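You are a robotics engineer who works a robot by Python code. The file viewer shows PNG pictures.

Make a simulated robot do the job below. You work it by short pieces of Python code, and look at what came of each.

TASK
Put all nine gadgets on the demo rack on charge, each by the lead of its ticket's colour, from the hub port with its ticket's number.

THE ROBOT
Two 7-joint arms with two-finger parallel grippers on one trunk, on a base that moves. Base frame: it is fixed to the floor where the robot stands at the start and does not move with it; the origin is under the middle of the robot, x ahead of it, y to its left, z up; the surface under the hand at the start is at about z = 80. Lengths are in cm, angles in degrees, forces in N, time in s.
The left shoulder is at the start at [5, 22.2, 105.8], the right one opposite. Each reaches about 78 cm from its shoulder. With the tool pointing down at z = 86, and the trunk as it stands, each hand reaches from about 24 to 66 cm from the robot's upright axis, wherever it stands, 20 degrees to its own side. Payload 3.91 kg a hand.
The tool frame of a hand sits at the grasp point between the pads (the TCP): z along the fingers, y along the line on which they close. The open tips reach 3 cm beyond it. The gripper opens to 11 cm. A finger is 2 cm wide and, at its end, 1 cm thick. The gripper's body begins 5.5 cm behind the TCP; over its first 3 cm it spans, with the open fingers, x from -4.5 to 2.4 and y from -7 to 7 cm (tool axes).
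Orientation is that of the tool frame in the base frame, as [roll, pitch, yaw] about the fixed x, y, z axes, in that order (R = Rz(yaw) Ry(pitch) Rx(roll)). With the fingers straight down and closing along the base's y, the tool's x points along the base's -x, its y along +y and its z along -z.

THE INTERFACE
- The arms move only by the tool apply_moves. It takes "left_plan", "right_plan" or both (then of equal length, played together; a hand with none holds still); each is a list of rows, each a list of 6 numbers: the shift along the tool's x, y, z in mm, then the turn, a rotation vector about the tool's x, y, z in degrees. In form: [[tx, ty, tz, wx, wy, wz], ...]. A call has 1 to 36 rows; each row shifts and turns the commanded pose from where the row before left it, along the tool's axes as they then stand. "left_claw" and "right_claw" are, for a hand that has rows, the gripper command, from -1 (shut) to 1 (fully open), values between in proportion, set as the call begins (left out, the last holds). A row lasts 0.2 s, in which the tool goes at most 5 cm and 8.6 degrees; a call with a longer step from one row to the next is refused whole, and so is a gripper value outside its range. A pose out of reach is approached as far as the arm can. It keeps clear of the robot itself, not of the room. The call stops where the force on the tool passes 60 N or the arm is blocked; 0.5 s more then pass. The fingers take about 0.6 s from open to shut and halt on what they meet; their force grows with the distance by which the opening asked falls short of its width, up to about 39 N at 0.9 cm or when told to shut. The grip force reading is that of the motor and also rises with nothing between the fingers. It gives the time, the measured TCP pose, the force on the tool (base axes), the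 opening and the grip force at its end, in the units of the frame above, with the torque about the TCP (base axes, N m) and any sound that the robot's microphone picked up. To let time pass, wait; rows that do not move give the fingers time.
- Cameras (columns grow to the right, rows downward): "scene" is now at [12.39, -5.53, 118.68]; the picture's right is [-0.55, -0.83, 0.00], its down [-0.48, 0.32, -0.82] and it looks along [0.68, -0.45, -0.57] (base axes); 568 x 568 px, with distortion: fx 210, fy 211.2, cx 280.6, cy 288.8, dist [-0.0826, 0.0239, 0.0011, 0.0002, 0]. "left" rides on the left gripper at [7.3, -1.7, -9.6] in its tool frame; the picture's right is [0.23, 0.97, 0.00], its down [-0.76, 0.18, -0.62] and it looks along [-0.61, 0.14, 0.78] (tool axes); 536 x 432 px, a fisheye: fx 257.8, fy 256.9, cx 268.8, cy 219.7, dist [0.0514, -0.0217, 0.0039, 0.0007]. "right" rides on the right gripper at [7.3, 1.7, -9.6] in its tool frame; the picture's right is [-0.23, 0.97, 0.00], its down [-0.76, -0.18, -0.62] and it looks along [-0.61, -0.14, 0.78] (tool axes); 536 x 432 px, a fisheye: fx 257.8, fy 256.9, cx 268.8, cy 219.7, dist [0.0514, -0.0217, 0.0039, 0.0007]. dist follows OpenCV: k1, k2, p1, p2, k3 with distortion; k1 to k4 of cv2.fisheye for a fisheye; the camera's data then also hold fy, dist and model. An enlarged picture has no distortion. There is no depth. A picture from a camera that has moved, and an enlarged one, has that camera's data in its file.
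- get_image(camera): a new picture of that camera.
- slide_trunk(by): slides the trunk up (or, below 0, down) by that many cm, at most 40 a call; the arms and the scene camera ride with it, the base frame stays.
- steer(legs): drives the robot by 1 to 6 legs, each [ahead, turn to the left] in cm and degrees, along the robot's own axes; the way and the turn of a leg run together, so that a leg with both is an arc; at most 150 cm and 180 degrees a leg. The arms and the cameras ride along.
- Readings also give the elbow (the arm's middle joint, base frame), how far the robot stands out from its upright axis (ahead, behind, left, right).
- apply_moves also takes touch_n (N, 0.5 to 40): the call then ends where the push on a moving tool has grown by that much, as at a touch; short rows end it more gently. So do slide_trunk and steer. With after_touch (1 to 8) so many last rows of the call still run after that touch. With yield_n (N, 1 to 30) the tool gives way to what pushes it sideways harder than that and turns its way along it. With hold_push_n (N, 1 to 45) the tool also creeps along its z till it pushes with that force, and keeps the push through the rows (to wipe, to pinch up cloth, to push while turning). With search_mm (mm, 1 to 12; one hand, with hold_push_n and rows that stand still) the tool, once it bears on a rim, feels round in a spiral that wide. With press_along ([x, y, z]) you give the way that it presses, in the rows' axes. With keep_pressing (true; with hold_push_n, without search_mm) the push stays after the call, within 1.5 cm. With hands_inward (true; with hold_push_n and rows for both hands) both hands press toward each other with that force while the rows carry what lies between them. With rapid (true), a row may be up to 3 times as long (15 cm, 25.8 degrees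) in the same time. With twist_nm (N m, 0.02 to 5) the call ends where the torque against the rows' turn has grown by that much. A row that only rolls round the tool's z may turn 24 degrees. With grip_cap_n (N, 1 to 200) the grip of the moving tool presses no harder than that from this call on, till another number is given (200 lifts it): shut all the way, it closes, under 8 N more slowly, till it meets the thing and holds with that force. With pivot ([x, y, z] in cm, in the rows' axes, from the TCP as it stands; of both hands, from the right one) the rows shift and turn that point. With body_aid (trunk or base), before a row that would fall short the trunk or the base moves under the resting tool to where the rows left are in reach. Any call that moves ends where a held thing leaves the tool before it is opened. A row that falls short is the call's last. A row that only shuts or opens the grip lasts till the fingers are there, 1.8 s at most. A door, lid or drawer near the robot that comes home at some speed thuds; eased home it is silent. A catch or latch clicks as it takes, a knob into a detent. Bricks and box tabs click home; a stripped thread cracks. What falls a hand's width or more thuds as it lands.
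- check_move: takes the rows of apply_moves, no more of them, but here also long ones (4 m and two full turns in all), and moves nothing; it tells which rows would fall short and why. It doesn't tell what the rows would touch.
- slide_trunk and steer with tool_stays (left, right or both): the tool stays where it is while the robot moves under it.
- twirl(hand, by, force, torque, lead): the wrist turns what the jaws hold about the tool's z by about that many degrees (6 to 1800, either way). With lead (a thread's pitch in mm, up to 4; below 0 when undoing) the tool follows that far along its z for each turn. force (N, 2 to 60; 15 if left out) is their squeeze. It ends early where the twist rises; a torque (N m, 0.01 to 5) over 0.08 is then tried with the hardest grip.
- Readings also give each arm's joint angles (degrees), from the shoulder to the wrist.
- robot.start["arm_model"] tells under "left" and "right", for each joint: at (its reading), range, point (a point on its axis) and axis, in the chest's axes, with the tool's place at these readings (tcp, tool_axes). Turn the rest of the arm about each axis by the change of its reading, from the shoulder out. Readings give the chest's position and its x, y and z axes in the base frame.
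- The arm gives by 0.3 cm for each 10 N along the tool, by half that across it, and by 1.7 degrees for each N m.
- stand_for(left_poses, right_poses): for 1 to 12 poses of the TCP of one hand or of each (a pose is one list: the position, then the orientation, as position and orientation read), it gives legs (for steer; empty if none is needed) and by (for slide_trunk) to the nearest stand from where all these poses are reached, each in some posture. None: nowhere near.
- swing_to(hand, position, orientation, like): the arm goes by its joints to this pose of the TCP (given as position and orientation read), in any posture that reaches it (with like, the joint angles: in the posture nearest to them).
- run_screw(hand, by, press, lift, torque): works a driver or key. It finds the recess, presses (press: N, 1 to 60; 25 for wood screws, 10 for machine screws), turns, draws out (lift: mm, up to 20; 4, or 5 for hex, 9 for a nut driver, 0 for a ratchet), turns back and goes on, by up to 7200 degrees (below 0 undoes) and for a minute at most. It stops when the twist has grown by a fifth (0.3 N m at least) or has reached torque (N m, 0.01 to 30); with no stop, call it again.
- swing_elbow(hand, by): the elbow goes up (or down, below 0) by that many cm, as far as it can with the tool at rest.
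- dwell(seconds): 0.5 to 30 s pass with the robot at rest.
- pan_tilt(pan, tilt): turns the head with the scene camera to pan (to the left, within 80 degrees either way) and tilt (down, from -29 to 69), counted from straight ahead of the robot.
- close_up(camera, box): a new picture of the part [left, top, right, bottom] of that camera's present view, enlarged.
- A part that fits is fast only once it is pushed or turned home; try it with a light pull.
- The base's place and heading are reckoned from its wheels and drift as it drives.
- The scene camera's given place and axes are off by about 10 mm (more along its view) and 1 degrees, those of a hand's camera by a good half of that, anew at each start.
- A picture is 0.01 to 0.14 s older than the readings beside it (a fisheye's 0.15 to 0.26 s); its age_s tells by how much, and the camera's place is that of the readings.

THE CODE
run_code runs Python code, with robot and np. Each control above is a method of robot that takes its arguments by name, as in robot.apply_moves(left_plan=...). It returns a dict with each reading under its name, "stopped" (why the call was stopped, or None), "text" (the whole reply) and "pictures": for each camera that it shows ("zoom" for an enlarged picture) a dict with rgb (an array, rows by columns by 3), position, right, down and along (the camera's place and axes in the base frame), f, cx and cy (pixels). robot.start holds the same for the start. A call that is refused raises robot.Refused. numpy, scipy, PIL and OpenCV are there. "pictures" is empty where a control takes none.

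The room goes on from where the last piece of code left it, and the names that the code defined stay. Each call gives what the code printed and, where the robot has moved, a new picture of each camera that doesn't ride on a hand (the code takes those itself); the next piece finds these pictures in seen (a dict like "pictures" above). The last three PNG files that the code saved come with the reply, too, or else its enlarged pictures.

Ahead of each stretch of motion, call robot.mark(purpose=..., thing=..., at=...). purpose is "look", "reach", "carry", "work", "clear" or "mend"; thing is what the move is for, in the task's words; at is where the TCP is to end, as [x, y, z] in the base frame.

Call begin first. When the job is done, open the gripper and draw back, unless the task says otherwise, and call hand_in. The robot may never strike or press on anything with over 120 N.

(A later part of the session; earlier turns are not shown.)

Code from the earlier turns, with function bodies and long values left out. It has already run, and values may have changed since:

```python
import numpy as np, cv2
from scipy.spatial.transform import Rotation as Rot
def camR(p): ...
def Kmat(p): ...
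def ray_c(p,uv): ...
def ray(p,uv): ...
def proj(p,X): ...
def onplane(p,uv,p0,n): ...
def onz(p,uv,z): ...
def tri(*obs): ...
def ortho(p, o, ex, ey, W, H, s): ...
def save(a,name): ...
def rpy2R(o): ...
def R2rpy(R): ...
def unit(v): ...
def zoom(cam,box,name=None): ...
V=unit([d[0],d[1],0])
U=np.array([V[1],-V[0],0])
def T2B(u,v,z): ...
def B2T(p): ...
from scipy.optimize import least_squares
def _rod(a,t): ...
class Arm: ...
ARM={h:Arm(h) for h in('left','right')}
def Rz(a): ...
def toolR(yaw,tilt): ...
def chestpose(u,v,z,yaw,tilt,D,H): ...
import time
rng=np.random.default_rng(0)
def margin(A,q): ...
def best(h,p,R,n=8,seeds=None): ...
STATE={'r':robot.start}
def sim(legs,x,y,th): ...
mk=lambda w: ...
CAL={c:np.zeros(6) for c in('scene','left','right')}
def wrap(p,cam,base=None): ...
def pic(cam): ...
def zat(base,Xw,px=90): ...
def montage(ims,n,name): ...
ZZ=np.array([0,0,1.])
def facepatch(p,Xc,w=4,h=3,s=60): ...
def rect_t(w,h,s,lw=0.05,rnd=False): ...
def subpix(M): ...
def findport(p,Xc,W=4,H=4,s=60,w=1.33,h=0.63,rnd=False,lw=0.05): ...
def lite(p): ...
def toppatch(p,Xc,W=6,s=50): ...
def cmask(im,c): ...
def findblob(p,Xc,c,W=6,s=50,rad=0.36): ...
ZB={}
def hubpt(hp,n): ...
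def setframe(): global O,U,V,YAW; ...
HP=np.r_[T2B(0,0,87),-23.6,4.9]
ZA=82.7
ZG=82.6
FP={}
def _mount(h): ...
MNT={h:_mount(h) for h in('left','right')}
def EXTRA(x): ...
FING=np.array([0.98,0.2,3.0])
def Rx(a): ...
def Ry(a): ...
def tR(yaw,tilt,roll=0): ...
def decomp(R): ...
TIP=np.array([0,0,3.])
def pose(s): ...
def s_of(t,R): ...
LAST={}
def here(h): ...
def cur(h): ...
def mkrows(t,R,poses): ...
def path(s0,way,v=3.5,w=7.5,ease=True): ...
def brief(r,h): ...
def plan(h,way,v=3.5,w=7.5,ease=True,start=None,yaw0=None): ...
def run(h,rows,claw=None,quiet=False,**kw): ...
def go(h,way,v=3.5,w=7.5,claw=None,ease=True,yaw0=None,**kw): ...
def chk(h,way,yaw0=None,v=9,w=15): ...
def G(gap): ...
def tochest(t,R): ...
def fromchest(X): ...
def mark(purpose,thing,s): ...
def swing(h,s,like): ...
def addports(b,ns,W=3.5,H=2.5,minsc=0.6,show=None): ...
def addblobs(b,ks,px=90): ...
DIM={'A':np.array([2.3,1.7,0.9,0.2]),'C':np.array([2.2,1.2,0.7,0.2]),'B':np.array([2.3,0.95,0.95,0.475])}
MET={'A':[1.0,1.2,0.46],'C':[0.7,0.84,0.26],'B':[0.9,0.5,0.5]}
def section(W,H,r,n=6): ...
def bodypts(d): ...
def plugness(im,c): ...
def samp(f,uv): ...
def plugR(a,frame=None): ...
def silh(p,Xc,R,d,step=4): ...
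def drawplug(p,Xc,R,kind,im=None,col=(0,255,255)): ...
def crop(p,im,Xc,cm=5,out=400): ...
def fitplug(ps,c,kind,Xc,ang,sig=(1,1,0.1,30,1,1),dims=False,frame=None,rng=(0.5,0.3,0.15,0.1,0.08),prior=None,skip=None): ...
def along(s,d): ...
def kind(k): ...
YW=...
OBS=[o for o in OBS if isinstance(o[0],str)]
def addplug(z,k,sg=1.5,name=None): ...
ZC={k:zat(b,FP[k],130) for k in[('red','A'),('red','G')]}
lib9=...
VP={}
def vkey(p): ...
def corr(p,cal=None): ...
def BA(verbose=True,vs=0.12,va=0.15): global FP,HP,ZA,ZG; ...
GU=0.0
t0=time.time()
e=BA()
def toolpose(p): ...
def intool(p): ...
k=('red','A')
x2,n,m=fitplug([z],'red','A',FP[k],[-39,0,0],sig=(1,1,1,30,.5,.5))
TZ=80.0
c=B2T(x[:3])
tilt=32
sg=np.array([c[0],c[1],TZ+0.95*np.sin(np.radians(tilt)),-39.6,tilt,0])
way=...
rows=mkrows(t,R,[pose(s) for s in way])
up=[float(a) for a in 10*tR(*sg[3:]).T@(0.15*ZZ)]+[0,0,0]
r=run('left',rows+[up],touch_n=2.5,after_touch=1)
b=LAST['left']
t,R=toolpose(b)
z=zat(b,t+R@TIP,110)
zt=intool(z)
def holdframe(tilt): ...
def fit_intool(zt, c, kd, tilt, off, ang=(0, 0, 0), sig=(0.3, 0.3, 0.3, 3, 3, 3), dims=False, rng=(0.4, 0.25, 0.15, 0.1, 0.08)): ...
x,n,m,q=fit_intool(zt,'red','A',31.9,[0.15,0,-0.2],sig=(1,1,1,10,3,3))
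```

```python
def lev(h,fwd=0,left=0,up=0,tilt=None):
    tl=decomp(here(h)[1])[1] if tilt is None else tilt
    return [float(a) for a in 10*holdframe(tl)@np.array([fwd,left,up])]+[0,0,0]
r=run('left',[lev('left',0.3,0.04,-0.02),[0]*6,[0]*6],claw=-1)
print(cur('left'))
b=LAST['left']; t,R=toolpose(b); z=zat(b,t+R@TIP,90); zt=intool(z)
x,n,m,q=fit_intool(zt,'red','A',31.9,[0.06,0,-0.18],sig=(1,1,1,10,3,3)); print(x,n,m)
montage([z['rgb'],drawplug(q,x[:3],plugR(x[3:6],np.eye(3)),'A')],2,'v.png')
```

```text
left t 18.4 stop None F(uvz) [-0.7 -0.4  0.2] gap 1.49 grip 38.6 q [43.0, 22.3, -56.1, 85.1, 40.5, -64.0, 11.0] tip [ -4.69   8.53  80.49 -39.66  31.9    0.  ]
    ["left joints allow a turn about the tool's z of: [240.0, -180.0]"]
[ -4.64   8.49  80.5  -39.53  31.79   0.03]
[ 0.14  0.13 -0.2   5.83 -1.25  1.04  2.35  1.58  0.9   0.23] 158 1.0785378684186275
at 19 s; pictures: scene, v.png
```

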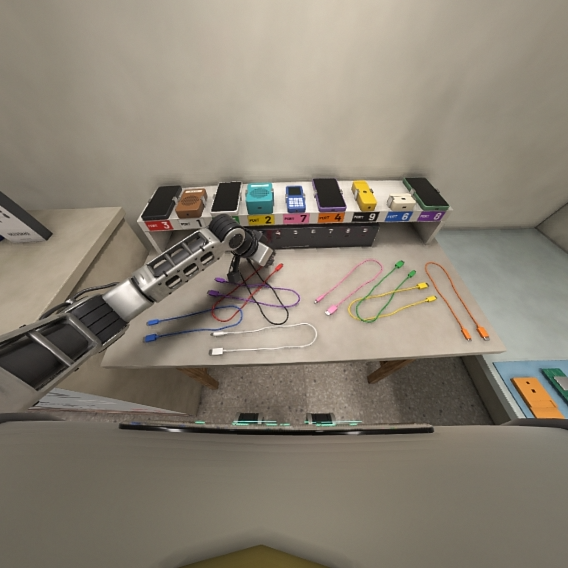

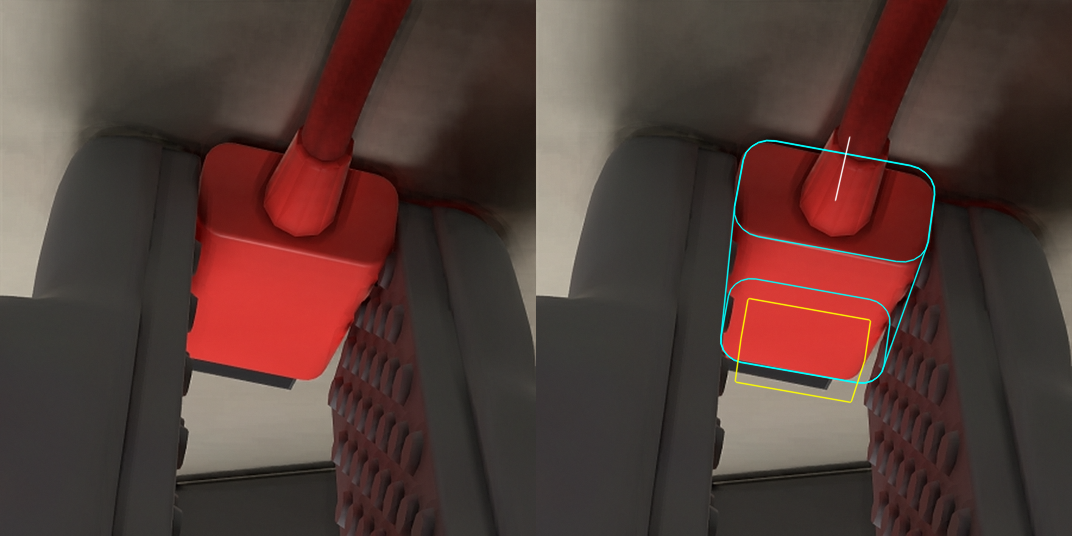

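```python
lib10=r'''
def dense_section(d,step=0.04):
    s=section(*d[1:],n=8); s=np.vstack([s,s[:1]]); L=np.r_[0,np.cumsum(np.linalg.norm(np.diff(s,axis=0),axis=1))]
    n=int(L[-1]/step); t=(np.arange(n)+0.5)/n*L[-1]; k=np.searchsorted(L,t)-1; a=(t-L[k])/(L[k+1]-L[k]+1e-12)
    return k,(k+1)%32,a
def edgepts(d,meta):
    k,k2,a,xs,side=meta; s=section(*d[1:],n=8); yz=s[k]*(1-a[:,None])+s[k2]*a[:,None]
    return np.c_[xs*d[0]/2,yz]
def visible_edges(p,Xc,R,d,held):
    cam=R.T@(p['position']-Xc); k,k2,a=dense_section(d); s=section(*d[1:],n=8); tg=s[k2]-s[k]; tg/=np.linalg.norm(tg,axis=1,keepdims=True)+1e-12
    nrm=np.c_[tg[:,1],-tg[:,0]]; yz=s[k]*(1-a[:,None])+s[k2]*a[:,None]; face=((cam[1:]-yz)*nrm).sum(1)/np.linalg.norm(cam)
    K=[];T=[]
    for sx in(-1,1):
        vis=(face>0.12)|(sx*cam[0]>d[0]/2+0.1*np.linalg.norm(cam))
        if sx*cam[0]>d[0]/2:
            # hidden by the strain relief (rear) or the metal (front)
            Pe=np.c_[np.full(len(k),sx*d[0]/2),yz]; dirs=cam-Pe; dirs/=np.abs(dirs[:,:1])
            for dx in np.linspace(0.05,2.5 if sx<0 else 1.0,12):
                q=Pe+dirs*dx; vis&=(np.hypot(q[:,1],q[:,2])>0.36) if sx<0 else ~((np.abs(q[:,1])<d[1]*0.42)&(np.abs(q[:,2])<0.3))
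        if held and sx>0: vis&=np.abs(yz[:,0])<d[1]/2-0.22
        if held and sx<0: vis&=np.abs(yz[:,0])<d[1]/2-0.03
        for i in np.where(vis)[0]: K.append((k[i],k2[i],a[i],sx,0)); T.append([0,*tg[i]])
    if not held:
        for i in np.where(np.sign(face)!=np.sign(np.roll(face,-1)))[0]:
            j=i if abs(face[i])<abs(face[(i+1)%len(k)]) else (i+1)%len(k)
            for xs in np.linspace(-0.9,0.9,30): K.append((k[j],k2[j],a[j],xs,1)); T.append([1,0,0])
    K=np.array(K); return (K[:,0].astype(int),K[:,1].astype(int),K[:,2],K[:,3],K[:,4]),np.array(T,float)
def fitedge(ps,kd,Xc,ang,sig,frame=None,dims=False,held=False,rng=(0.25,0.15,0.08,0.05,0.04),prior=None):
    ps=[corr(p) for p in ps]; fs=[np.sqrt(cv2.GaussianBlur(p['rgb'],(0,0),0.9).astype(np.float32)+4) for p in ps]
    x=np.r_[Xc,ang,DIM[kd]].astype(float); x0=x.copy() if prior is None else np.r_[prior,DIM[kd]]; sg=np.r_[sig,[1e-4]*4 if dims is False else dims]
    for rg in rng:
        M=[]
        for p,f in zip(ps,fs):
            R=plugR(x[3:6],frame); meta,T=visible_edges(p,x[:3],R,x[6:],held); Pl=edgepts(x[6:],meta)
            uv=proj(p,x[:3]+Pl@R.T); tv=proj(p,x[:3]+(Pl+0.01*T)@R.T)-uv; tl=np.linalg.norm(tv,axis=1,keepdims=True)+1e-9; tv/=tl; n=np.c_[tv[:,1],-tv[:,0]]
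            ppc=p['f']/((x[:3]-p['position'])@p['along']); ts=np.arange(-rg*ppc-3,rg*ppc+3,0.5)
            pr=np.stack([sum(samp(f[...,c],uv[:,None]+ts[None,:,None]*n[:,None]+o*tv[:,None]) for o in(-2,0,2))/3 for c in range(3)],-1)
            g=np.linalg.norm(pr[:,5:]-pr[:,:-5],axis=-1); tm=(ts[5:]+ts[:-5])/2; gw=np.sqrt(g)*np.exp(-0.5*(tm/(rg*ppc+3))**2); k=gw.argmax(1); gm=g[np.arange(len(k)),k]
            win=g**3*(np.abs(tm[None]-tm[k][:,None])<2.1); te=(win*tm).sum(1)/(win.sum(1)+1e-9)
            ok=(gm>0.35)&(k>0)&(k<len(tm)-1)&(uv>3).all(1)&(uv<p['rgb'].shape[0]-3).all(1)
            M.append((p,tuple(m[ok] for m in meta),n[ok],(uv+te[:,None]*n)[ok],(np.minimum(1,gm/1.2)*np.minimum(1,tl[:,0]*4/3))[ok],ppc))
        def res(x):
            R=plugR(x[3:6],frame); o=[]
            for p,meta,n,q,w,ppc in M:
                e=((proj(p,x[:3]+edgepts(x[6:],meta)@R.T)-q)*n).sum(1); sc=max(1.0,rg*ppc/4); o.append(np.sign(e)*np.sqrt(w*np.log1p((e/sc)**2)))
            return np.concatenate(o+[(x-x0)/sg*1.5])
        x=least_squares(res,x,x_scale=np.minimum(sg,np.r_[.1,.1,.1,3,3,3,.1,.1,.1,.1])).x
    e=np.concatenate([((proj(p,x[:3]+edgepts(x[6:],meta)@plugR(x[3:6],frame).T)-q)*n).sum(1) for p,meta,n,q,w,ppc in M])
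    return x,len(e),round(float(np.median(np.abs(e))),2)
def holdframe(tilt): return toolR(0,tilt).T
def inlevel(z,tilt):
    zt=intool(z); Fh=holdframe(tilt); q=dict(zt); q['pos0']=Fh.T@(zt['pos0']-TIP); q['Rc']=Fh.T@zt['Rc']; q['Rz0']=Fh.T@zt['Rz0']; return corr(q)
I3=np.eye(3)
'''
open('lib10.py','w').write(lib10); exec(lib10)
zheld=z; q=inlevel(z,31.85)
x,n,m=fitedge([q],'A',[0.08,0,-0.18],[0,0,0],(0.3,0.05,0.01,1,0.1,1),I3,dims=[.2,.1,.1,.05],held=True); print(x,n,m)
old=DIM['A'].copy();DIM['A']=x[6:]; im1=drawplug(q,x[:3],plugR(x[3:6],I3),'A');DIM['A']=old
k=('red','A'); ps=[ZC[k],ZB['left',k],ZB['scene',k],ZB['right',k]]
x,n,m=fitedge(ps,'A',FP[k],[-39.5,0,0],(1,1,1,10,0.2,0.2),dims=[.2,.1,.1,.05]); print(B2T(x[:3]),x[3:],n,m)
DIM['A']=x[6:]; im2=drawplug(corr(ZC[k]),x[:3],plugR(x[3:6]),'A');DIM['A']=old
for k in [('red','G'),('yellow','G'),('green','G'),('orange','G'),('yellow','A'),('orange','A'),('green','A')]:
    x,n,m=fitedge([ZB[c,k] for c in('left','scene','right')],kind(k),FP[k],[YW[k],0,0],(1,1,1,10,0.2,0.2),dims=[.2,.1,.1,.05]); print(k,B2T(x[:3]),x[3:],n,m)
montage([im1,crop(corr(ZC['red','A']),im2,FP['red','A'],4.5,536)],2,'v.png')
```

```text
[ 0.27  0.03 -0.18  0.45  0.   -0.32  2.49  1.63  0.86  0.22] 89 0.07
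[-4.73  8.54 80.44] [-39.64   0.19   0.01   2.47   1.57   1.     0.21] 797 0.56
('red', 'G') [-7.65  5.32 80.29] [-39.42  -0.04  -0.     2.33   1.21   0.84   0.23] 508 0.39
('yellow', 'G') [-20.51 -35.75  80.35] [-75.34   0.01  -0.     2.38   1.16   0.67   0.26] 454 0.27
('green', 'G') [-11.79 -33.77  80.32] [-53.51   0.01   0.     2.36   1.25   0.7    0.24] 495 0.37
('orange', 'G') [-30.99 -40.35  80.27] [182.44   0.     0.     2.4    1.19   0.8    0.22] 435 0.17
('yellow', 'A') [-16.22 -34.95  80.41] [-79.31   0.02   0.     2.38   1.56   0.82   0.23] 567 0.19
('orange', 'A') [-30.82 -44.75  80.36] [182.79  -0.     0.01   2.4    1.56   0.95   0.2 ] 543 0.26
('green', 'A') [ -8.15 -31.21  80.4 ] [-53.56   0.04   0.     2.37   1.7    0.82   0.21] 628 0.43
at 19 s; pictures: v.png
```

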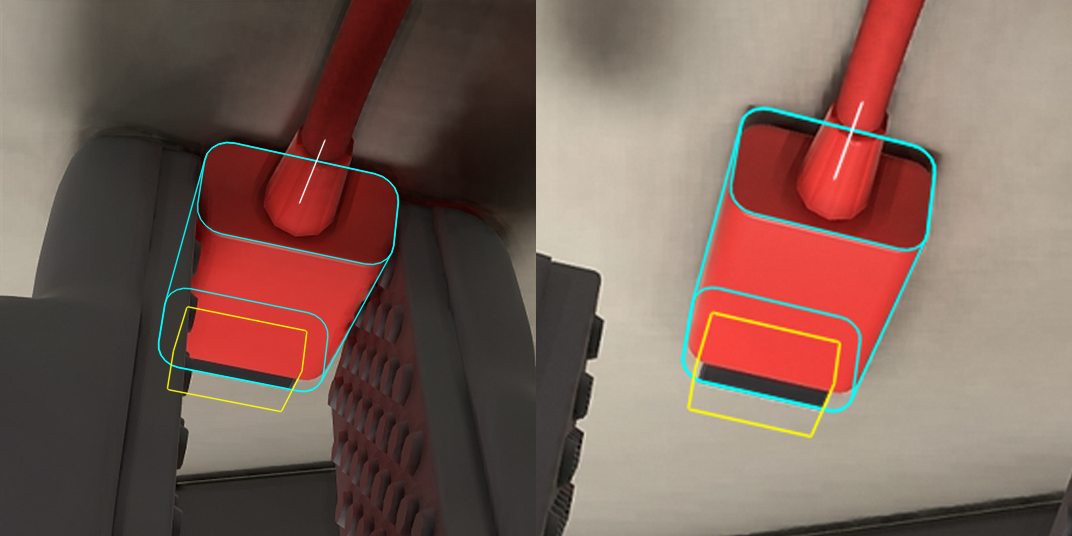

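```python
lib10=lib10.replace("def fitedge(ps,kd,","def fitedge(ps,col,kd,").replace("fs=[np.sqrt(cv2.GaussianBlur(p['rgb'],(0,0),0.9).astype(np.float32)+4) for p in ps]","fs=[colchan(p['rgb'],col) for p in ps]")
lib10+=r'''
def colchan(im,c):
    a=cv2.GaussianBlur(im,(0,0),0.9).astype(np.float32)
    if c=='white': return np.sqrt(a+4)
    if c=='black': return np.sqrt(np.minimum(a,75)+4)*1.5
    ref=np.array(dict(red=(225,50,45),orange=(235,125,35),yellow=(235,205,45),green=(55,160,70),blue=(45,95,200),purple=(140,55,185),pink=(245,135,180))[c],float)
    bg=unit([180,174,163.]); d=unit(ref-bg*(ref@bg)); f=np.sqrt(np.clip(a@d,0,None)+12)
    return np.repeat(f[...,None],3,2).astype(np.float32)*0.8
'''
open('lib10.py','w').write(lib10); exec(lib10)
x,n,m=fitedge([q],'red','A',[0.08,0,-0.18],[0,0,0],(0.3,0.05,0.01,1,0.1,1),I3,dims=[.2,.1,.1,.05],held=True); print(x,n,m)
old=DIM['A'].copy();DIM['A']=x[6:]; im1=drawplug(q,x[:3],plugR(x[3:6],I3),'A');DIM['A']=old
k=('red','A'); ps=[ZC[k],ZB['left',k],ZB['scene',k],ZB['right',k]]
x,n,m=fitedge(ps,'red','A',FP[k],[-39.5,0,0],(1,1,1,10,0.2,0.2),dims=[.2,.1,.1,.05]); print(B2T(x[:3]),x[3:],n,m)
DIM['A']=x[6:]; im2=drawplug(corr(ZC[k]),x[:3],plugR(x[3:6]),'A');DIM['A']=old
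for k in [('red','G'),('yellow','G'),('green','G'),('orange','G'),('yellow','A'),('orange','A'),('green','A')]:
    x,n,m=fitedge([ZB[c,k] for c in('left','scene','right')],k[0],kind(k),FP[k],[YW[k],0,0],(1,1,1,10,0.2,0.2),dims=[.2,.1,.1,.05]); print(k,B2T(x[:3]),x[3:],n,m)
montage([im1,crop(corr(ZC['red','A']),im2,FP['red','A'],4.5,536)],2,'v.png')
```

```text
[ 0.15  0.03 -0.18  0.15 -0.   -0.41  2.2   1.63  0.89  0.22] 90 0.1
[-4.73  8.56 80.42] [-39.31  -0.25   0.04   2.27   1.6    0.83   0.23] 758 0.56
('red', 'G') [-7.65  5.34 80.4 ] [-40.06  -0.02  -0.     2.38   1.2    0.67   0.23] 460 0.38
('yellow', 'G') [-20.51 -35.77  80.36] [-75.45  -0.01   0.     2.38   1.22   0.68   0.25] 449 0.27
('green', 'G') [-11.77 -33.75  80.37] [-53.2    0.01   0.     2.38   1.2    0.66   0.25] 475 0.21
('orange', 'G') [-30.99 -40.35  80.35] [182.71  -0.01   0.     2.44   1.21   0.69   0.23] 420 0.29
('yellow', 'A') [-16.23 -34.94  80.44] [-79.35  -0.     0.     2.42   1.61   0.8    0.22] 566 0.31
('orange', 'A') [-30.82 -44.74  80.44] [182.98  -0.01   0.     2.44   1.59   0.85   0.22] 514 0.36
('green', 'A') [ -8.11 -31.17  80.45] [-53.06   0.03   0.     2.39   1.6    0.8    0.23] 595 0.24
at 19 s; pictures: v.png
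```

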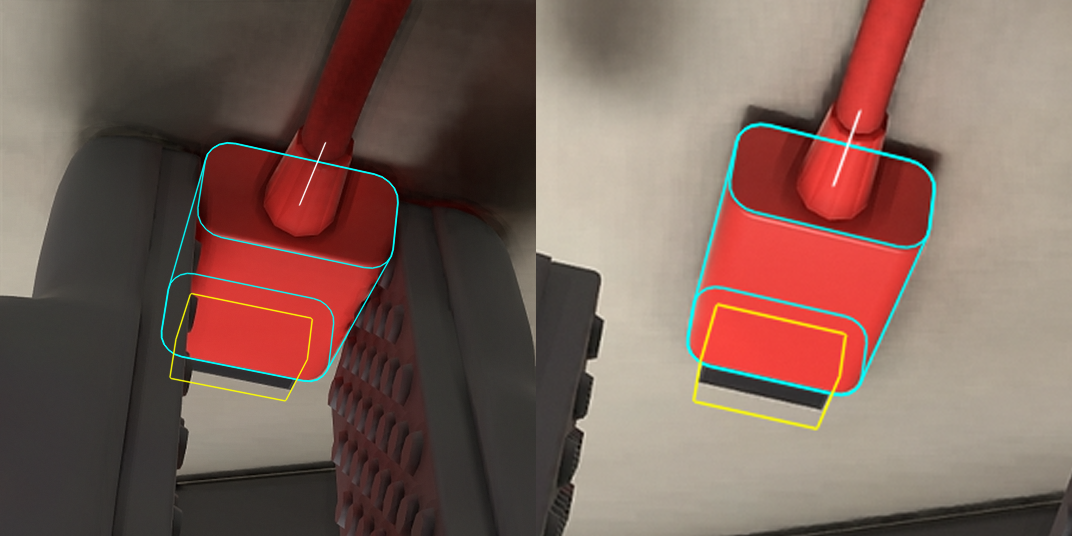

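```python
DIM['A']=np.array([2.4,1.6,0.85,0.22]);DIM['C']=np.array([2.4,1.2,0.68,0.24])
BOX=np.array([[x,y,z] for x in(-4.5,2.4) for y in(-7,7) for z in(-5.5,-8.5,-11)]); 
def camb(h): 
    m,M=MNT[h]; return np.array([m+M@np.array([x,y,z]) for x in(-2,2) for y in(-2,2) for z in(0,-5)])
def clear(h,S):
    mu=-99;mz=999;mc=999
    for s in S:
        t,R=pose(s); b=B2T(t+np.vstack([BOX,camb(h)])@R.T); lo=b[b[:,2]<99]
        if len(lo): mu=max(mu,lo[:,0].max())
        mc=min(mc,b[:,2].min()); mz=min(mz,B2T(t+np.array([[1,0,3],[-1,0,3.]])@R.T)[:,2].min())
    print('body max u %.1f, body/camera min z %.1f, tips min z %.2f'%(mu,mc,mz))
HELD=dict(off=np.array([0.0,0.02,-0.08]),tilt=31.85,kind='A',col='red')
def portT(n): return B2T(hubpt(HP,n))
def front(Pt,gap,H=None):
    H=H or HELD; o=H['off']; L=DIM[H['kind']][0]/2+MET[H['kind']][0]
    return np.array([Pt[0]-gap-L-o[0],Pt[1]-o[1],Pt[2]-o[2],0,H['tilt'],0])
s0=cur('left'); s1=front(portT(3),0.6)
way=[s0+[-0.2,0.3,2.0,6,0,0],s1+[-0.9,-0.2,-0.3,-5,0,0],s1]
rows,S=plan('left',way,v=2,w=6); clear('left',S); print(len(rows))
mark('carry','red lead, hub plug to port 3',front(portT(3),-0.95))
r=run('left',rows); print(cur('left'),s1)
b=LAST['left']; t,R=toolpose(b); z=zat(b,t+R@TIP+1.2*U,100); q=inlevel(z,HELD['tilt'])
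x,n,m=fitedge([q],'red','A',HELD['off'],[0,0,0],(0.3,0.05,0.3,1,3,1),I3,held=True); print(x,n,m)
q0=inlevel(zheld,31.85); x0,n,m=fitedge([q0],'red','A',HELD['off'],[0,0,0],(0.3,0.05,0.3,1,3,1),I3,held=True); print(x0,n,m)
montage([b['rgb'],drawplug(q,x[:3],plugR(x[3:6],I3),'A')],2,'v.png')
```

```text
body max u -1.0, body/camera min z 86.1, tips min z 80.83
9
left t 21.0 stop None F(uvz) [ 0.8  0.1 -0.2] gap 1.49 grip 38.8 q [44.0, 12.9, -51.8, 86.6, 16.8, -84.9, 51.0] tip [-2.68 10.35 85.06 -0.02 32.2  -0.25]
    ["left joints allow a turn about the tool's z of: [270.0, -140.0]"]
[-2.75 10.33 84.93  0.03 32.17 -0.21] [-2.75 10.36 85.02  0.   31.85  0.  ]
[ 0.03 -0.01 -0.1   0.03 -2.9  -0.25  2.4   1.6   0.85  0.22] 89 0.14
[ 0.07  0.   -0.12  0.31 -2.77 -0.27  2.4   1.6   0.85  0.22] 88 0.09
at 21 s; pictures: scene, v.png
```

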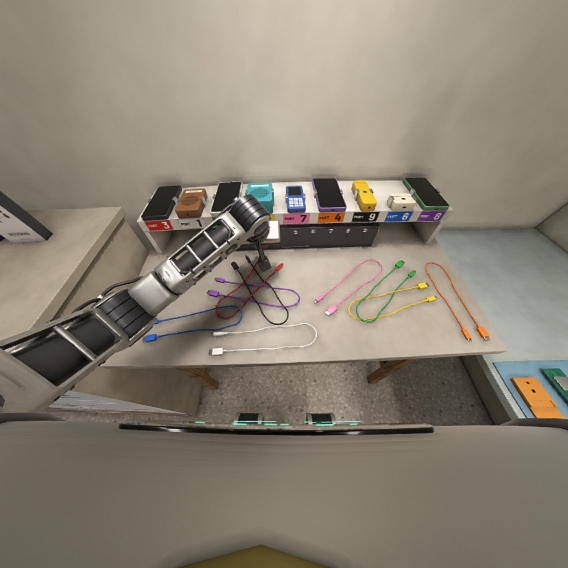

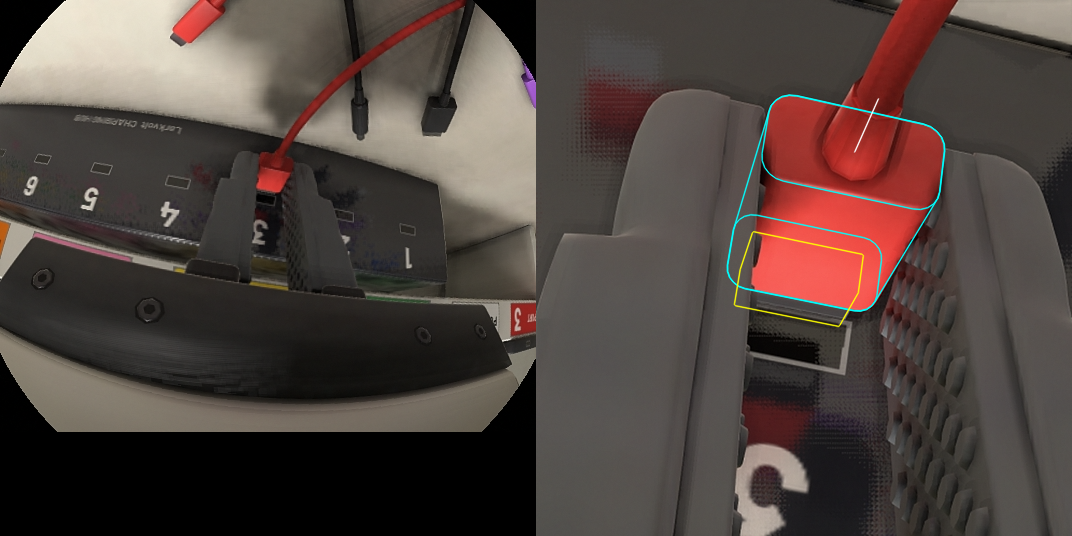

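```python
for k in [('red','A'),('red','G'),('yellow','A'),('green','A'),('orange','A'),('yellow','G'),('green','G')]:
    out=[]
    for c in('left','scene','right'):
        x,n,m=fitedge([ZB[c,k]],k[0],kind(k),FP[k],[YW[k],0,0],(1,1,0.05,10,10,0.3)); out.append(round(x[4],1))
    x,n,m=fitedge([ZB[c,k] for c in('left','scene','right')],k[0],kind(k),FP[k],[YW[k],0,0],(1,1,1,10,10,10)); print(k,out,B2T(x[:3]),x[3:6],m)
ims=addports(b,[1,4,5,6],3,2.5); e=BA(); setframe(); montage(ims,4,'v.png'); print(cur('left'))
```

```text
('red', 'A') [np.float64(6.4), np.float64(-2.6), np.float64(-2.5)] [-4.72  8.58 80.43] [-40.29  -0.93  -1.91] 0.29
('red', 'G') [np.float64(5.5), np.float64(-4.6), np.float64(-3.0)] [-7.66  5.34 80.41] [-38.39  -4.24   0.43] 0.22
('yellow', 'A') [np.float64(4.8), np.float64(-1.7), np.float64(0.8)] [-16.23 -34.94  80.44] [-79.14  -0.98   0.56] 0.29
('green', 'A') [np.float64(1.0), np.float64(-0.6), np.float64(6.8)] [ -8.11 -31.17  80.44] [-53.1    0.47   0.36] 0.32
('orange', 'A') [np.float64(0.5), np.float64(-2.6), np.float64(-1.5)] [-30.81 -44.73  80.45] [183.72  -1.55   0.28] 0.31
('yellow', 'G') [np.float64(-0.5), np.float64(-1.4), np.float64(-0.5)] [-20.52 -35.76  80.38] [-75.2   -1.36   1.02] 0.31
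('green', 'G') [np.float64(0.7), np.float64(-1.1), np.float64(7.7)] [-11.78 -33.74  80.37] [-53.19  -0.23   0.57] 0.2
p 1 [ 0.07 -0.01] 0.75; p 4 [ 0.03 -0.01] 0.76; p 5 [ 0.01 -0.01] 0.75; p 6 [ 0.01 -0.01] 0.73; 
scene [ 0.36  0.5  -1.   -0.09 -1.21  0.39] sd [0.2  0.18 0.15 0.17 0.17 0.12] rms cm 0.013
left [-0.09  0.25  1.82  0.12 -0.08 -0.44] sd [0.04 0.05 0.09 0.17 0.15 0.1 ] rms cm 0.011
right [-0.57 -0.61 -0.04 -0.   -0.17 -0.33] sd [0.06 0.07 0.1  0.23 0.18 0.14] rms cm 0.012
fing [0.95 0.1  3.  ] hub [ 70.56 -47.49  84.94 -23.03   5.19] [0.1  0.08 0.1  0.15 0.01] ZA,ZG [80.45 80.37] [0.11 0.11] cost 13.4
  view scene [-47.57   5.4  127.48] [-0. -0. -0.] [ 0. -0.  0.]
  view left [-33.44  -1.96 143.57] [-0.02  0.03  0.  ] [ 0.08  0.02 -0.07]
  view right [-34.59 -33.98 136.31] [ 0.01  0.01 -0.03] [-0.05  0.02  0.07]
  view left [-25.24  17.77 100.64] [-0.01 -0.09  0.09] [-0.09 -0.03 -0.05]
  view left [-16.97  16.29  89.98] [ 0.02  0.08 -0.06] [ 0.04 -0.    0.03]
  view left [-15.63   8.64  91.7 ] [ 0.02 -0.02 -0.  ] [-0.   -0.   -0.01]
[-2.7  10.28 84.91 -0.02 32.18 -0.21]
at 21 s; pictures: v.png
```

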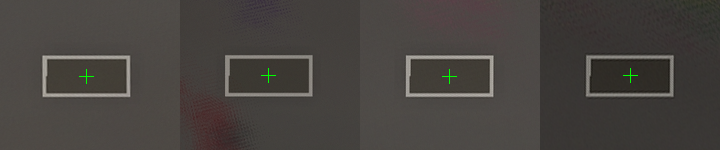

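```python
def sethold(x,tilt,kd,col,dpitch=0):
    global HELD
    Fh=holdframe(tilt); R=plugR(x[3:6],I3); L=DIM[kd][0]/2+MET[kd][0]
    HELD=dict(tip=TIP+Fh@(x[:3]+R@[L,0,0]),R=Fh@plugR([x[3],x[4]+dpitch,x[5]],I3),kind=kd,col=col,tilt=tilt,x=x.copy())
def at(Pt,gap,dv=0,dz=0,yaw=0):
    R=Rz(YAW+yaw)@HELD['R'].T; t=T2B(Pt[0]-gap,Pt[1]+dv,Pt[2]+dz)-R@HELD['tip']; return s_of(t,R)
def tipnow(h):
    t,R=here(h); return B2T(t+R@HELD['tip'])
x=np.array([0.03,-0.01,-0.09,0,-2.6,0]); sethold(x,31.85,'A','red',1.2)
Pt=portT(3); print(Pt,tipnow('left'),at(Pt,0.4))
t,R=here('left')
gaps=[0.4,0.22,0.08,-0.06,-0.2,-0.35,-0.5,-0.65,-0.8,-0.92,-1.02,-1.1,-1.18,-1.26]
rows=mkrows(t,R,[pose(at(Pt,g)) for g in gaps])
mark('work','red lead, hub plug into port 3',at(Pt,-0.95))
r=run('left',rows,touch_n=15); print(r['left_torque'],tipnow('left')-Pt)
b=LAST['left']; t,R=toolpose(b); z=zat(b,t+R@TIP+1.2*U,100); q=inlevel(z,HELD['tilt'])
x,n,m=fitedge([q],'red','A',HELD['x'][:3],[0,-2,0],(0.3,0.05,0.3,1,3,1),I3,held=True); print(x,n,m)
montage([b['rgb'],z['rgb']],2,'v.png')
```

```text
[-0.   10.38 84.94] [-0.53 10.27 84.74] [-2.58 10.39 85.07 -0.   33.25  0.  ]
left t 24.2 stop None F(uvz) [-13.    1.3   2.3] gap 1.49 grip 39.1 q [45.6, 11.9, -51.6, 83.1, 17.2, -83.7, 49.5] tip [-1.5  10.41 85.2  -0.16 32.2   0.34]
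    ["left joints allow a turn about the tool's z of: [270.0, -160.0]"]
[0.14, 0.25, 0.1] [ 0.64 -0.1  -0.09]
[ 0.02 -0.   -0.1  -0.13 -2.91 -0.31  2.4   1.6   0.85  0.22] 88 0.1
at 24 s; pictures: scene, v.png
```

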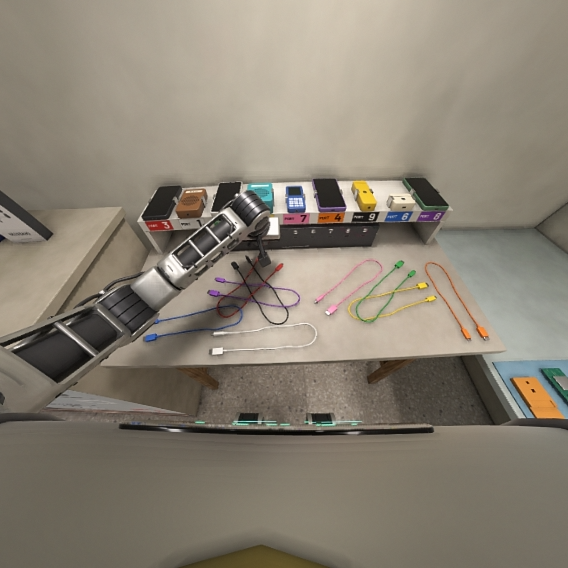

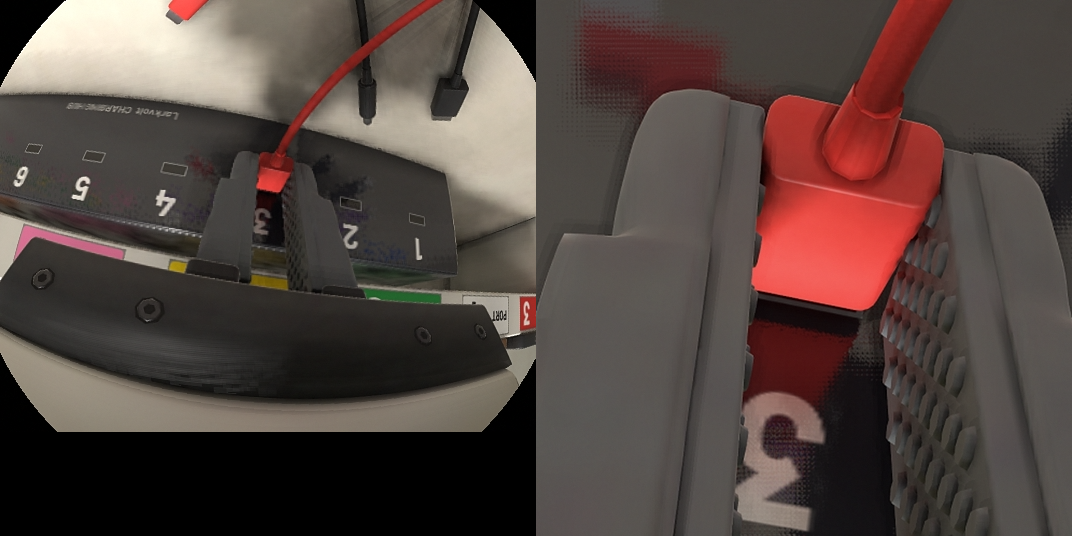

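```python
def shift(h,d):  # one row: shift by d = (u,v,z)
    R=toolpose(LAST[h])[1]; return [float(a) for a in 10*R.T@(d[0]*U+d[1]*V+d[2]*ZZ)]+[0,0,0]
r=run('left',[shift('left',[0.1,0,0])]*4+[[0]*6]*2,touch_n=12); print(r['left_torque'],tipnow('left')-Pt)
b=LAST['left']; t,R=toolpose(b); z=zat(b,t+R@TIP+1.2*U,100); q=inlevel(z,HELD['tilt'])
x,n,m=fitedge([q],'red','A',HELD['x'][:3],[0,-2,0],(0.3,0.05,0.3,1,3,1),I3,held=True); print(x,n,m)
zr=zat(pic('right'),hubpt(HP,3),60)
montage([zr['rgb'],z['rgb']],2,'v.png')
```

```text
left t 25.6 stop None F(uvz) [-10.5  -0.2  -0.6] gap 1.49 grip 38.7 q [46.0, 11.7, -51.4, 82.1, 17.5, -83.2, 49.0] tip [-1.12 10.35 85.08 -0.26 32.1   0.17]
    ["left joints allow a turn about the tool's z of: [270.0, -160.0]", 'heard: snap']
[0.13, 0.25, 0.0] [ 0.99 -0.03 -0.17]
[ 0.03 -0.   -0.11 -0.19 -3.02 -0.37  2.4   1.6   0.85  0.22] 87 0.11
at 26 s; pictures: scene, v.png
```

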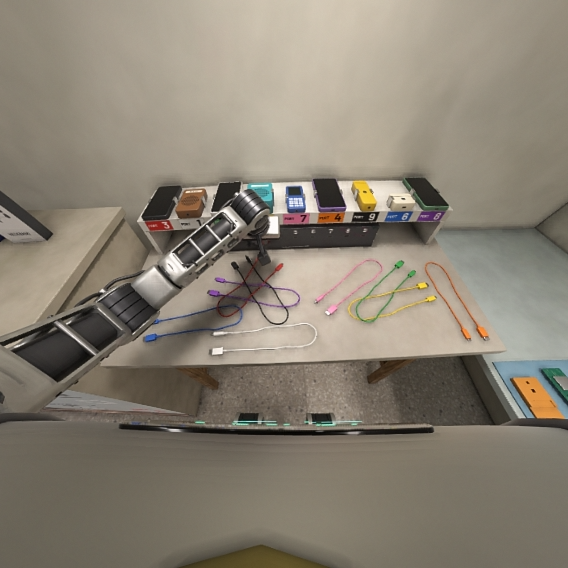

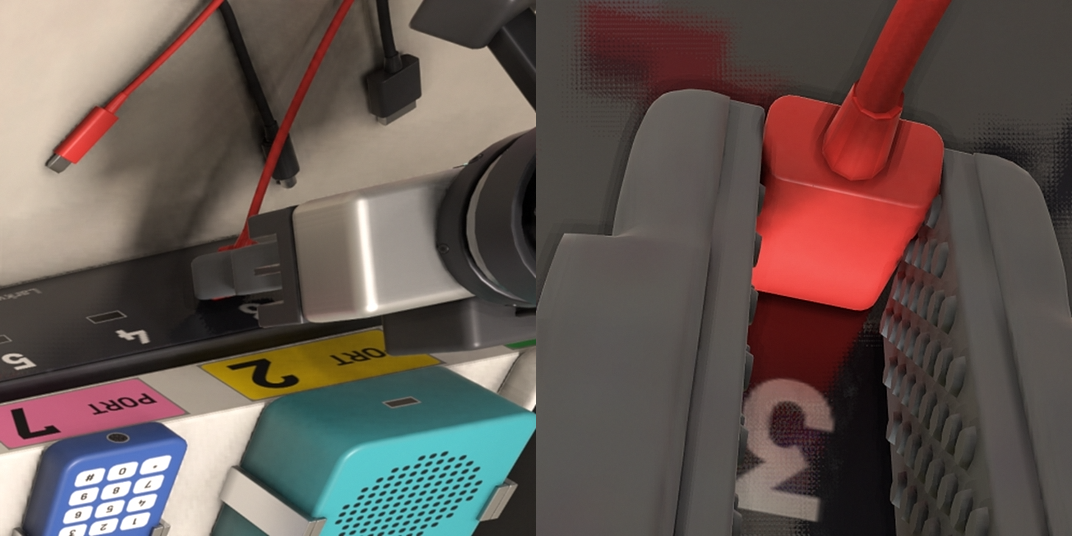

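```python
def nullspace(h,s,seeds=40):
    A=ARM[h]; t,R=tochest(*pose(list(s)+[0]*(6-len(s)))); out=[]
    for i in range(seeds):
        q0=np.array([rng.uniform(-10,90),rng.uniform(-10,90),rng.uniform(-120,40),rng.uniform(50,130),rng.uniform(-160,160),rng.choice([-80,80]),rng.uniform(-170,170)])
        q,e=A.ik(t,R,q0,qpref=q0,it=35,m=1)
        if e<0.1: out.append(q)
    out.sort(key=lambda q:(np.sign(q[5]),q[2])); last=None
    for q in out:
        if last is None or np.abs(q-last).max()>14: print('  ',q.round(),'elbow',B2T(fromchest(A.fk(q,True)[2][3])).round(),'m',round(margin(A,q))); last=q
for h,n,s in [('left','blueA',[-28.7,37.7,80.6,101,30]),('left','whiteA',[-32.5,20,80.6,92,30]),('right','blackA',[-6.6,18.5,80.6,25,30]),('right','purpleA',[-16.1,23.5,80.6,72,30]),('right','p9',[-1.2,-20.8,85,0,30])]:
    print(h,n); nullspace(h,s)
```

```text
left blueA
   [  64.   58.  -99.  120.   57. -101.  171.] elbow [-38.  52. 110.] m 1
   [  52.   59.  -84.  120.   52. -106.  167.] elbow [-39.  52. 107.] m 5
   [  38.   57.  -68.  120.   46. -112.  161.] elbow [-42.  51. 104.] m 3
   [  -2.  -10.    6.  120.  -44. -114.   77.] elbow [-53.  23.  88.] m 1
   [  77.   56. -114.  120. -119.   94.   -5.] elbow [-36.  51. 113.] m 21
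   [  63.   58.  -98.  120. -124.  101.   -9.] elbow [-38.  52. 110.] m 14
   [  51.   59.  -84.  120. -128.  106.  -13.] elbow [-39.  52. 107.] m 9
   [  34.   56.  -64.  120. -136.  114.  -20.] elbow [-42.  51. 103.] m 1
   [  -2.  -10.    6.  120.  136.  114. -103.] elbow [-53.  23.  88.] m 1
left whiteA
   [  72.   22. -111.  117.   70. -103. -163.] elbow [-27.  36. 108.] m 9
   [  81.   18. -120.  117. -104.   94.   19.] elbow [-25.  34. 112.] m 21
   [  60.   25.  -99.  117. -119.  114.   11.] elbow [-30.  38. 104.] m 1
right blackA
   [  92.  -21. -140.   60.   86.  -31.   69.] elbow [-28.  -6. 117.] m 2
   [  82.  -12. -120.   60.   67.  -44.   64.] elbow [-27. -10. 113.] m 11
   [ 65.  -8. -92.  60.  44. -59.  52.] elbow [-29. -12. 106.] m 15
   [ 54.  -9. -74.  60.  30. -66.  41.] elbow [-31. -11. 101.] m 14
   [ 42. -15. -52.  60.  11. -71.  27.] elbow [-35.  -8.  98.] m 8
   [ 35. -22. -38.  60.  -2. -71.  17.] elbow [-38.  -5.  96.] m 1
   [  73.   -9. -104.   60. -126.   53. -122.] elbow [-28. -11. 109.] m 14
   [  64.   -8.  -90.   60. -137.   60. -129.] elbow [-29. -12. 105.] m 15
   [  46.  -13.  -59.   60. -163.   70. -148.] elbow [-34.  -9.  99.] m 1
right purpleA
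   [  87.  -11. -125.   71.   94.  -27.   11.] elbow [-27. -10. 115.] m 12
   [ 60.  -4. -86.  71.  60. -55.   0.] elbow [-30. -14. 103.] m 19
   [ 50.  -6. -72.  71.  48. -64.  -7.] elbow [-33. -13.  99.] m 17
   [ 32. -16. -45.  71.  25. -76. -25.] elbow [-39.  -8.  95.] m 7
   [  98.  -22. -144.   71.  -46.   12.  171.] elbow [-28.  -5. 120.] m 1
   [  77.   -6. -110.   71. -102.   39. -171.] elbow [-27. -13. 110.] m 1
   [  47.   -6.  -68.   71. -135.   66.  171.] elbow [-33. -12.  98.] m 1
   [  37.  -12.  -53.   71. -148.   74.  161.] elbow [-37.  -9.  95.] m 11
right p9
   [ 106.   31. -146.   85.   74.  -27.   69.] elbow [-31. -32. 123.] m 1
   [ 73.  45. -91.  85.  56. -55.  49.] elbow [-35. -37. 111.] m 56
   [ 60.  44. -72.  85.  49. -62.  43.] elbow [-36. -37. 107.] m 53
   [ 49.  39. -54.  85.  42. -69.  35.] elbow [-37. -35. 103.] m 46
   [ 41.  33. -39.  85.  35. -75.  28.] elbow [-38. -32.  99.] m 40
   [ 34.  22. -21.  85.  23. -81.  16.] elbow [-39. -28.  96.] m 34
   [ 38. -22.  33.  85. -22. -82. -30.] elbow [-37.  -7.  97.] m 1
   [ 106.   31. -146.   86. -106.   27. -111.] elbow [-31. -32. 124.] m 1
   [  79.   45.  -99.   85. -121.   51. -128.] elbow [-34. -37. 113.] m 43
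   [  60.   44.  -72.   85. -131.   62. -137.] elbow [-36. -37. 107.] m 33
   [  45.   37.  -47.   85. -141.   72. -148.] elbow [-38. -34. 101.] m 23
   [ 36. -18.  27.  85. 162.  83. 154.] elbow [-37.  -9.  96.] m 2
at 26 s; pictures: none, as the robot has not moved
```

```python
mark('clear','red lead, hub plug',[-16,30,101,30,25])
here('left')
r=run('left',[shift('left',[-0.25,0,0])]*2)
s0=cur('left')
way=[along(s0,-0.02),along(s0,-0.05),along(s0,-3.5),[-9,16,93,8,30],[-16,30,101,30,25]]
t,R=here('left'); S=path(s0,way[2:],3.5,7); clear('left',S)
rows=[[0]*6]+mkrows(t,R,[pose(s) for s in S])
r=run('left',rows,claw=G(3.2))
for n,s in [('pink',[-22.6,-8,80.6,128,30]),('green',[-8.1,-31.2,80.6,-53,30]),('yellow',[-16.2,-35,80.6,-79,30]),('orange',[-30.8,-44.7,80.6,183,30]),('p2',[-1.2,15.6,85,0,30])]:
    print(n); nullspace('right',s,30)
sc=pic('scene'); z=zat(sc,T2B(-15,15,80),130); save(z['rgb'],'v.png')
```

```text
left t 26.2 stop None F(uvz) [-2.6 -0.8 -3. ] gap 1.49 grip 39.0 q [45.6, 11.9, -51.4, 82.7, 16.9, -83.1, 49.3] tip [-1.13 10.35 85.06 -0.16 32.5   0.17]
    ["left joints allow a turn about the tool's z of: [270.0, -160.0]"]
body max u -2.8, body/camera min z 90.9, tips min z 85.84
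left t 29.2 stop None F(uvz) [ 0.1 -0.3  0.3] gap 3.14 grip 0.1 q [62.6, 52.7, -50.9, 126.6, 58.6, -114.5, 88.7] tip [-15.95  30.33 100.97  30.2   25.5   -0.27]
    ["left joints allow a turn about the tool's z of: [270.0, -80.0]"]
pink
   [ 72.  43. -98.  92. 107. -66. -90.] elbow [-34. -36. 110.] m 49
   [ 61.  43. -83.  92.  99. -74. -88.] elbow [-36. -36. 107.] m 41
   [ 50.  41. -68.  92.  91. -83. -87.] elbow [-38. -35. 103.] m 32
   [ 38.  35. -49.  92.  80. -95. -88.] elbow [-40. -33.  98.] m 20
   [  25.   19.  -22.   92.   58. -114.  -95.] elbow [-42. -26.  92.] m 1
   [  95.   34. -133.   92.  -47.   49.   78.] elbow [-31. -33. 118.] m 14
   [  85.   40. -117.   92.  -61.   57.   86.] elbow [-32. -35. 114.] m 30
   [  73.   43. -101.   92.  -72.   65.   90.] elbow [-34. -36. 111.] m 46
   [ 59.  43. -80.  92. -83.  76.  93.] elbow [-36. -36. 106.] m 39
   [  36.   33.  -45.   92. -103.   97.   92.] elbow [-40. -32.  98.] m 18
   [  27.   22.  -27.   92. -117.  110.   87.] elbow [-42. -28.  93.] m 5
green
   [ 35.  38. -41.  88.  20. -89.  79.] elbow [-41. -34.  99.] m 26
   [ 25.  22. -16.  88.   0. -93.  61.] elbow [-42. -28.  93.] m 22
   [ 23.   9.  -1.  88. -14. -91.  47.] elbow [-42. -22.  91.] m 24
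   [ 29. -17.  27.  88. -39. -79.  23.] elbow [-40. -10.  93.] m 6
   [ 101.   34. -146.   88. -114.   51.  -59.] elbow [-31. -33. 121.] m 1
   [  89.   44. -125.   88. -123.   63.  -67.] elbow [-34. -37. 116.] m 22
   [  80.   47. -110.   88. -129.   69.  -72.] elbow [-35. -38. 113.] m 35
   [  48.   46.  -62.   88. -148.   84.  -89.] elbow [-39. -37. 103.] m 16
   [  33.   36.  -37.   88. -163.   90. -103.] elbow [-41. -34.  98.] m 1
   [  23.    6.    2.   88.  163.   90. -135.] elbow [-42. -20.  91.] m 1
yellow
   [  79.   54. -110.   97.   54.  -81.  131.] elbow [-38. -40. 113.] m 34
   [ 67.  56. -94.  97.  48. -86. 127.] elbow [-39. -41. 110.] m 29
   [ 54.  55. -76.  97.  42. -92. 121.] elbow [-41. -40. 107.] m 23
   [ 44.  53. -61.  97.  36. -96. 116.] elbow [-42. -40. 104.] m 19
   [  32.   47.  -44.   97.   26. -101.  108.] elbow [-44. -38. 100.] m 14
   [  23.   38.  -27.   97.   13. -105.   96.] elbow [-45. -34.  96.] m 10
   [  18.   26.  -12.   97.   -2. -106.   82.] elbow [-46. -29.  92.] m 9
   [ 27. -21.  34.  97. -52. -83.  39.] elbow [-41.  -8.  93.] m 2
   [  67.   56.  -94.   97. -132.   86.  -53.] elbow [-39. -41. 110.] m 29
   [  56.   55.  -78.   97. -137.   91.  -58.] elbow [-41. -41. 107.] m 24
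   [  42.   52.  -60.   97. -145.   97.  -65.] elbow [-42. -40. 104.] m 18
   [  25.   41.  -31.   97. -163.  104.  -81.] elbow [-45. -36.  97.] m 1
   [  17.    4.    8.   97.  153.  101. -120.] elbow [-45. -19.  90.] m 11
   [  26.  -20.   33.   97.  129.   84. -140.] elbow [-41.  -8.  93.] m 3
orange
   [  40.    3.   56.   77.  -60. -114.  109.] elbow [-36. -20.  96.] m 1
   [ 101.   62. -146.   77.  -70.   77.   -1.] elbow [-41. -43. 119.] m 1
   [  71.   70. -100.   77.  -89.   91.    2.] elbow [-45. -44. 113.] m 24
   [ 60.  70. -84.  77. -94.  96.   2.] elbow [-46. -44. 112.] m 19
   [  47.   69.  -66.   77. -100.  100.    1.] elbow [-47. -44. 110.] m 15
   [  32.   65.  -43.   77. -110.  107.   -1.] elbow [-48. -43. 107.] m 8
   [  24.   59.  -26.   77. -120.  114.   -4.] elbow [-48. -42. 104.] m 1
p2
   [ 76. -15. -98.  45.  55. -65.  70.] elbow [-28.  -8. 111.] m 8
   [ 69. -15. -84.  45.  41. -70.  65.] elbow [-29.  -8. 108.] m 8
   [ 63. -17. -69.  45.  26. -73.  59.] elbow [-30.  -7. 105.] m 6
   [ 56. -20. -55.  45.  12. -76.  52.] elbow [-32.  -6. 103.] m 3
   [  85.  -18. -117.   45. -107.   57. -106.] elbow [-28.  -7. 114.] m 5
   [  76.  -15.  -97.   45. -126.   65. -110.] elbow [-28.  -8. 110.] m 8
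   [  64.  -16.  -73.   45. -151.   73. -120.] elbow [-30.  -7. 106.] m 7
at 29 s; pictures: scene, v.png
```

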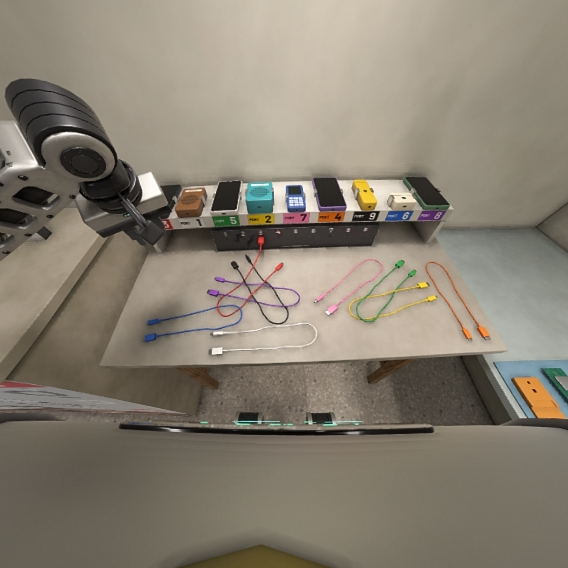

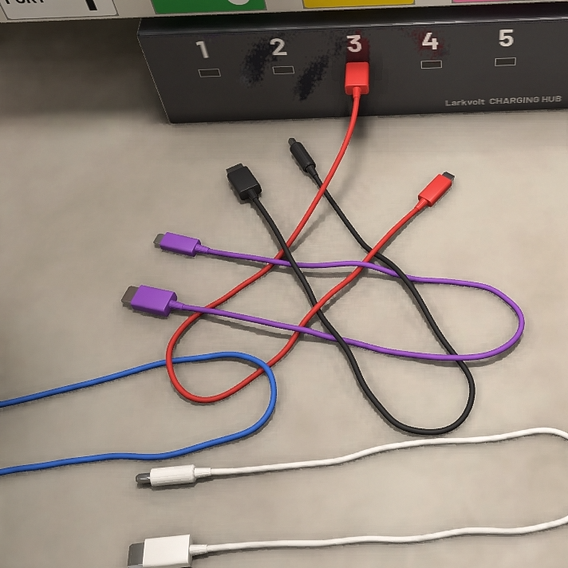

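```python
def qnow(h): return np.array(STATE['r'][h+'_joint angles'])
def ikpath(h,S,q=None,verbose=True,every=3):
    A=ARM[h]; q=qnow(h) if q is None else np.array(q,float); worst=99
    for i,s in enumerate(S):
        q,e=A.ik(*tochest(*pose(s)),q,it=22,m=1); worst=min(worst,margin(A,q))
        if verbose and (i%every==0 or i==len(S)-1 or e>0.1): 
            pts=B2T(fromchest(A.fk(q,True)[2])); print(' ',np.round(s[:5]),q.round(),'e%.1f'%e,'elb',pts[3].round(),'wr',pts[5].round())
    return q
print('left wait'); chk('left',[[-24,41,93,70,15]]); 
A=ARM['right']; sK=[-13.5,14.5,91,25,30,0]
qK,e=A.ik(*tochest(*pose(sK)),[70,-3,-98,85,-126,70,-122],qpref=np.array([70,-3,-98,85,-126,70,-122.])); print(qK.round(),e)
q0=qnow('right')
for a in np.linspace(0,1,8): 
    t,R,pts,_=A.fk(q0+(qK-q0)*a,True); print(B2T(fromchest(t+R@TIP)),B2T(fromchest(pts[3])))
S=path([-6.9,18.2,80.6,25,30,0],[[-9,16,86,22,32],[-17,8,102,15,45],[-20,0,126,10,70],[-22,-10,112,0,55],[-14,-20,93,0,35],[-2.8,-20.8,85,0,30]])
ikpath('right',S,qK)
```

```text
left wait
3 rows: every row is in reach
[  78.    6.  -92.   96. -130.   76. -113.] 4.7097579953243226e-14
[-27.38 -35.98 123.81] [-53.06 -41.44 133.87]
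[-27.51 -43.09 114.89] [-55.5  -45.19 126.02]
[-25.38 -43.41 103.79] [-54.42 -46.39 117.44]
[-20.78 -36.83  94.2 ] [-49.97 -44.93 110.03]
[-15.47 -25.14  88.64] [-43.25 -40.93 105.38]
[-11.77 -11.06  87.42] [-35.93 -34.82 104.27]
[-11.11   2.81  88.96] [-29.83 -27.22 106.56]
[-13.49  14.5   91.  ] [-26.38 -18.85 111.24]
  [-7. 18. 82. 24. 30.] [  74.   -5. -102.   68. -129.   57. -118.] e0.0 elb [-27. -13. 109.] wr [-18.  13. 101.]
  [-11.  14.  90.  20.  35.] [  88.    4. -106.   94. -128.   65.  -99.] e0.0 elb [-26. -18. 116.] wr [-23.  10. 108.]
  [-16.  10.  98.  16.  42.] [ 101.   12. -105.  117. -129.   74.  -83.] e0.0 elb [-27. -22. 123.] wr [-30.   6. 115.]
  [-18.   6. 108.  14.  51.] [ 117.   19. -102.  130. -124.   79.  -76.] e0.0 elb [-30. -25. 130.] wr [-34.   2. 122.]
  [-19.   4. 118.  12.  62.] [ 129.   25.  -95.  134. -118.   82.  -78.] e0.0 elb [-34. -28. 135.] wr [-38.  -0. 129.]
  [-20.  -1. 125.   9.  69.] [ 135.   36.  -88.  138. -114.   86.  -83.] e0.0 elb [-38. -33. 136.] wr [-41.  -4. 133.]
  [-21.  -6. 120.   3.  63.] [ 132.   40.  -91.  143. -111.   90.  -80.] e0.9 elb [-38. -35. 134.] wr [-40.  -6. 130.]
  [-22.  -7. 117.   1.  60.] [ 129.   41.  -92.  143. -109.   91.  -80.] e1.9 elb [-38. -35. 132.] wr [-39.  -7. 129.]
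  [-22.  -9. 113.   0.  57.] [ 124.   44.  -94.  143. -110.   91.  -82.] e2.8 elb [-37. -36. 130.] wr [-38.  -8. 128.]
  [-22. -11. 110.   0.  53.] [ 118.   48.  -94.  143. -112.   90.  -86.] e3.4 elb [-37. -38. 127.] wr [-36.  -9. 126.]
  [-21. -13. 108.   0.  50.] [ 110.   55.  -94.  143. -117.   87.  -92.] e3.4 elb [-39. -40. 124.] wr [-34. -12. 124.]
  [-21. -15. 105.   0.  47.] [ 102.   61.  -93.  143. -122.   84.  -97.] e2.6 elb [-40. -42. 121.] wr [-33. -14. 121.]
  [-19. -16. 102.   0.  44.] [  95.   66.  -93.  143. -129.   79. -101.] e1.2 elb [-43. -43. 119.] wr [-33. -16. 118.]
  [-18. -18.  99.   0.  41.] [  89.   69.  -93.  141. -133.   75. -104.] e0.0 elb [-44. -44. 117.] wr [-32. -18. 116.]
  [-12. -20.  91.   0.  34.] [  78.   64.  -93.  121. -133.   65. -114.] e0.0 elb [-42. -43. 114.] wr [-24. -20. 109.]
  [ -4. -21.  86.   0.  30.] [  77.   50.  -96.   96. -126.   55. -124.] e0.0 elb [-36. -39. 113.] wr [-15. -21. 105.]
  [ -3. -21.  85.   0.  30.] [  77.   48.  -97.   91. -124.   53. -126.] e0.0 elb [-35. -38. 113.] wr [-14. -21. 104.]
at 29 s; pictures: scene
```

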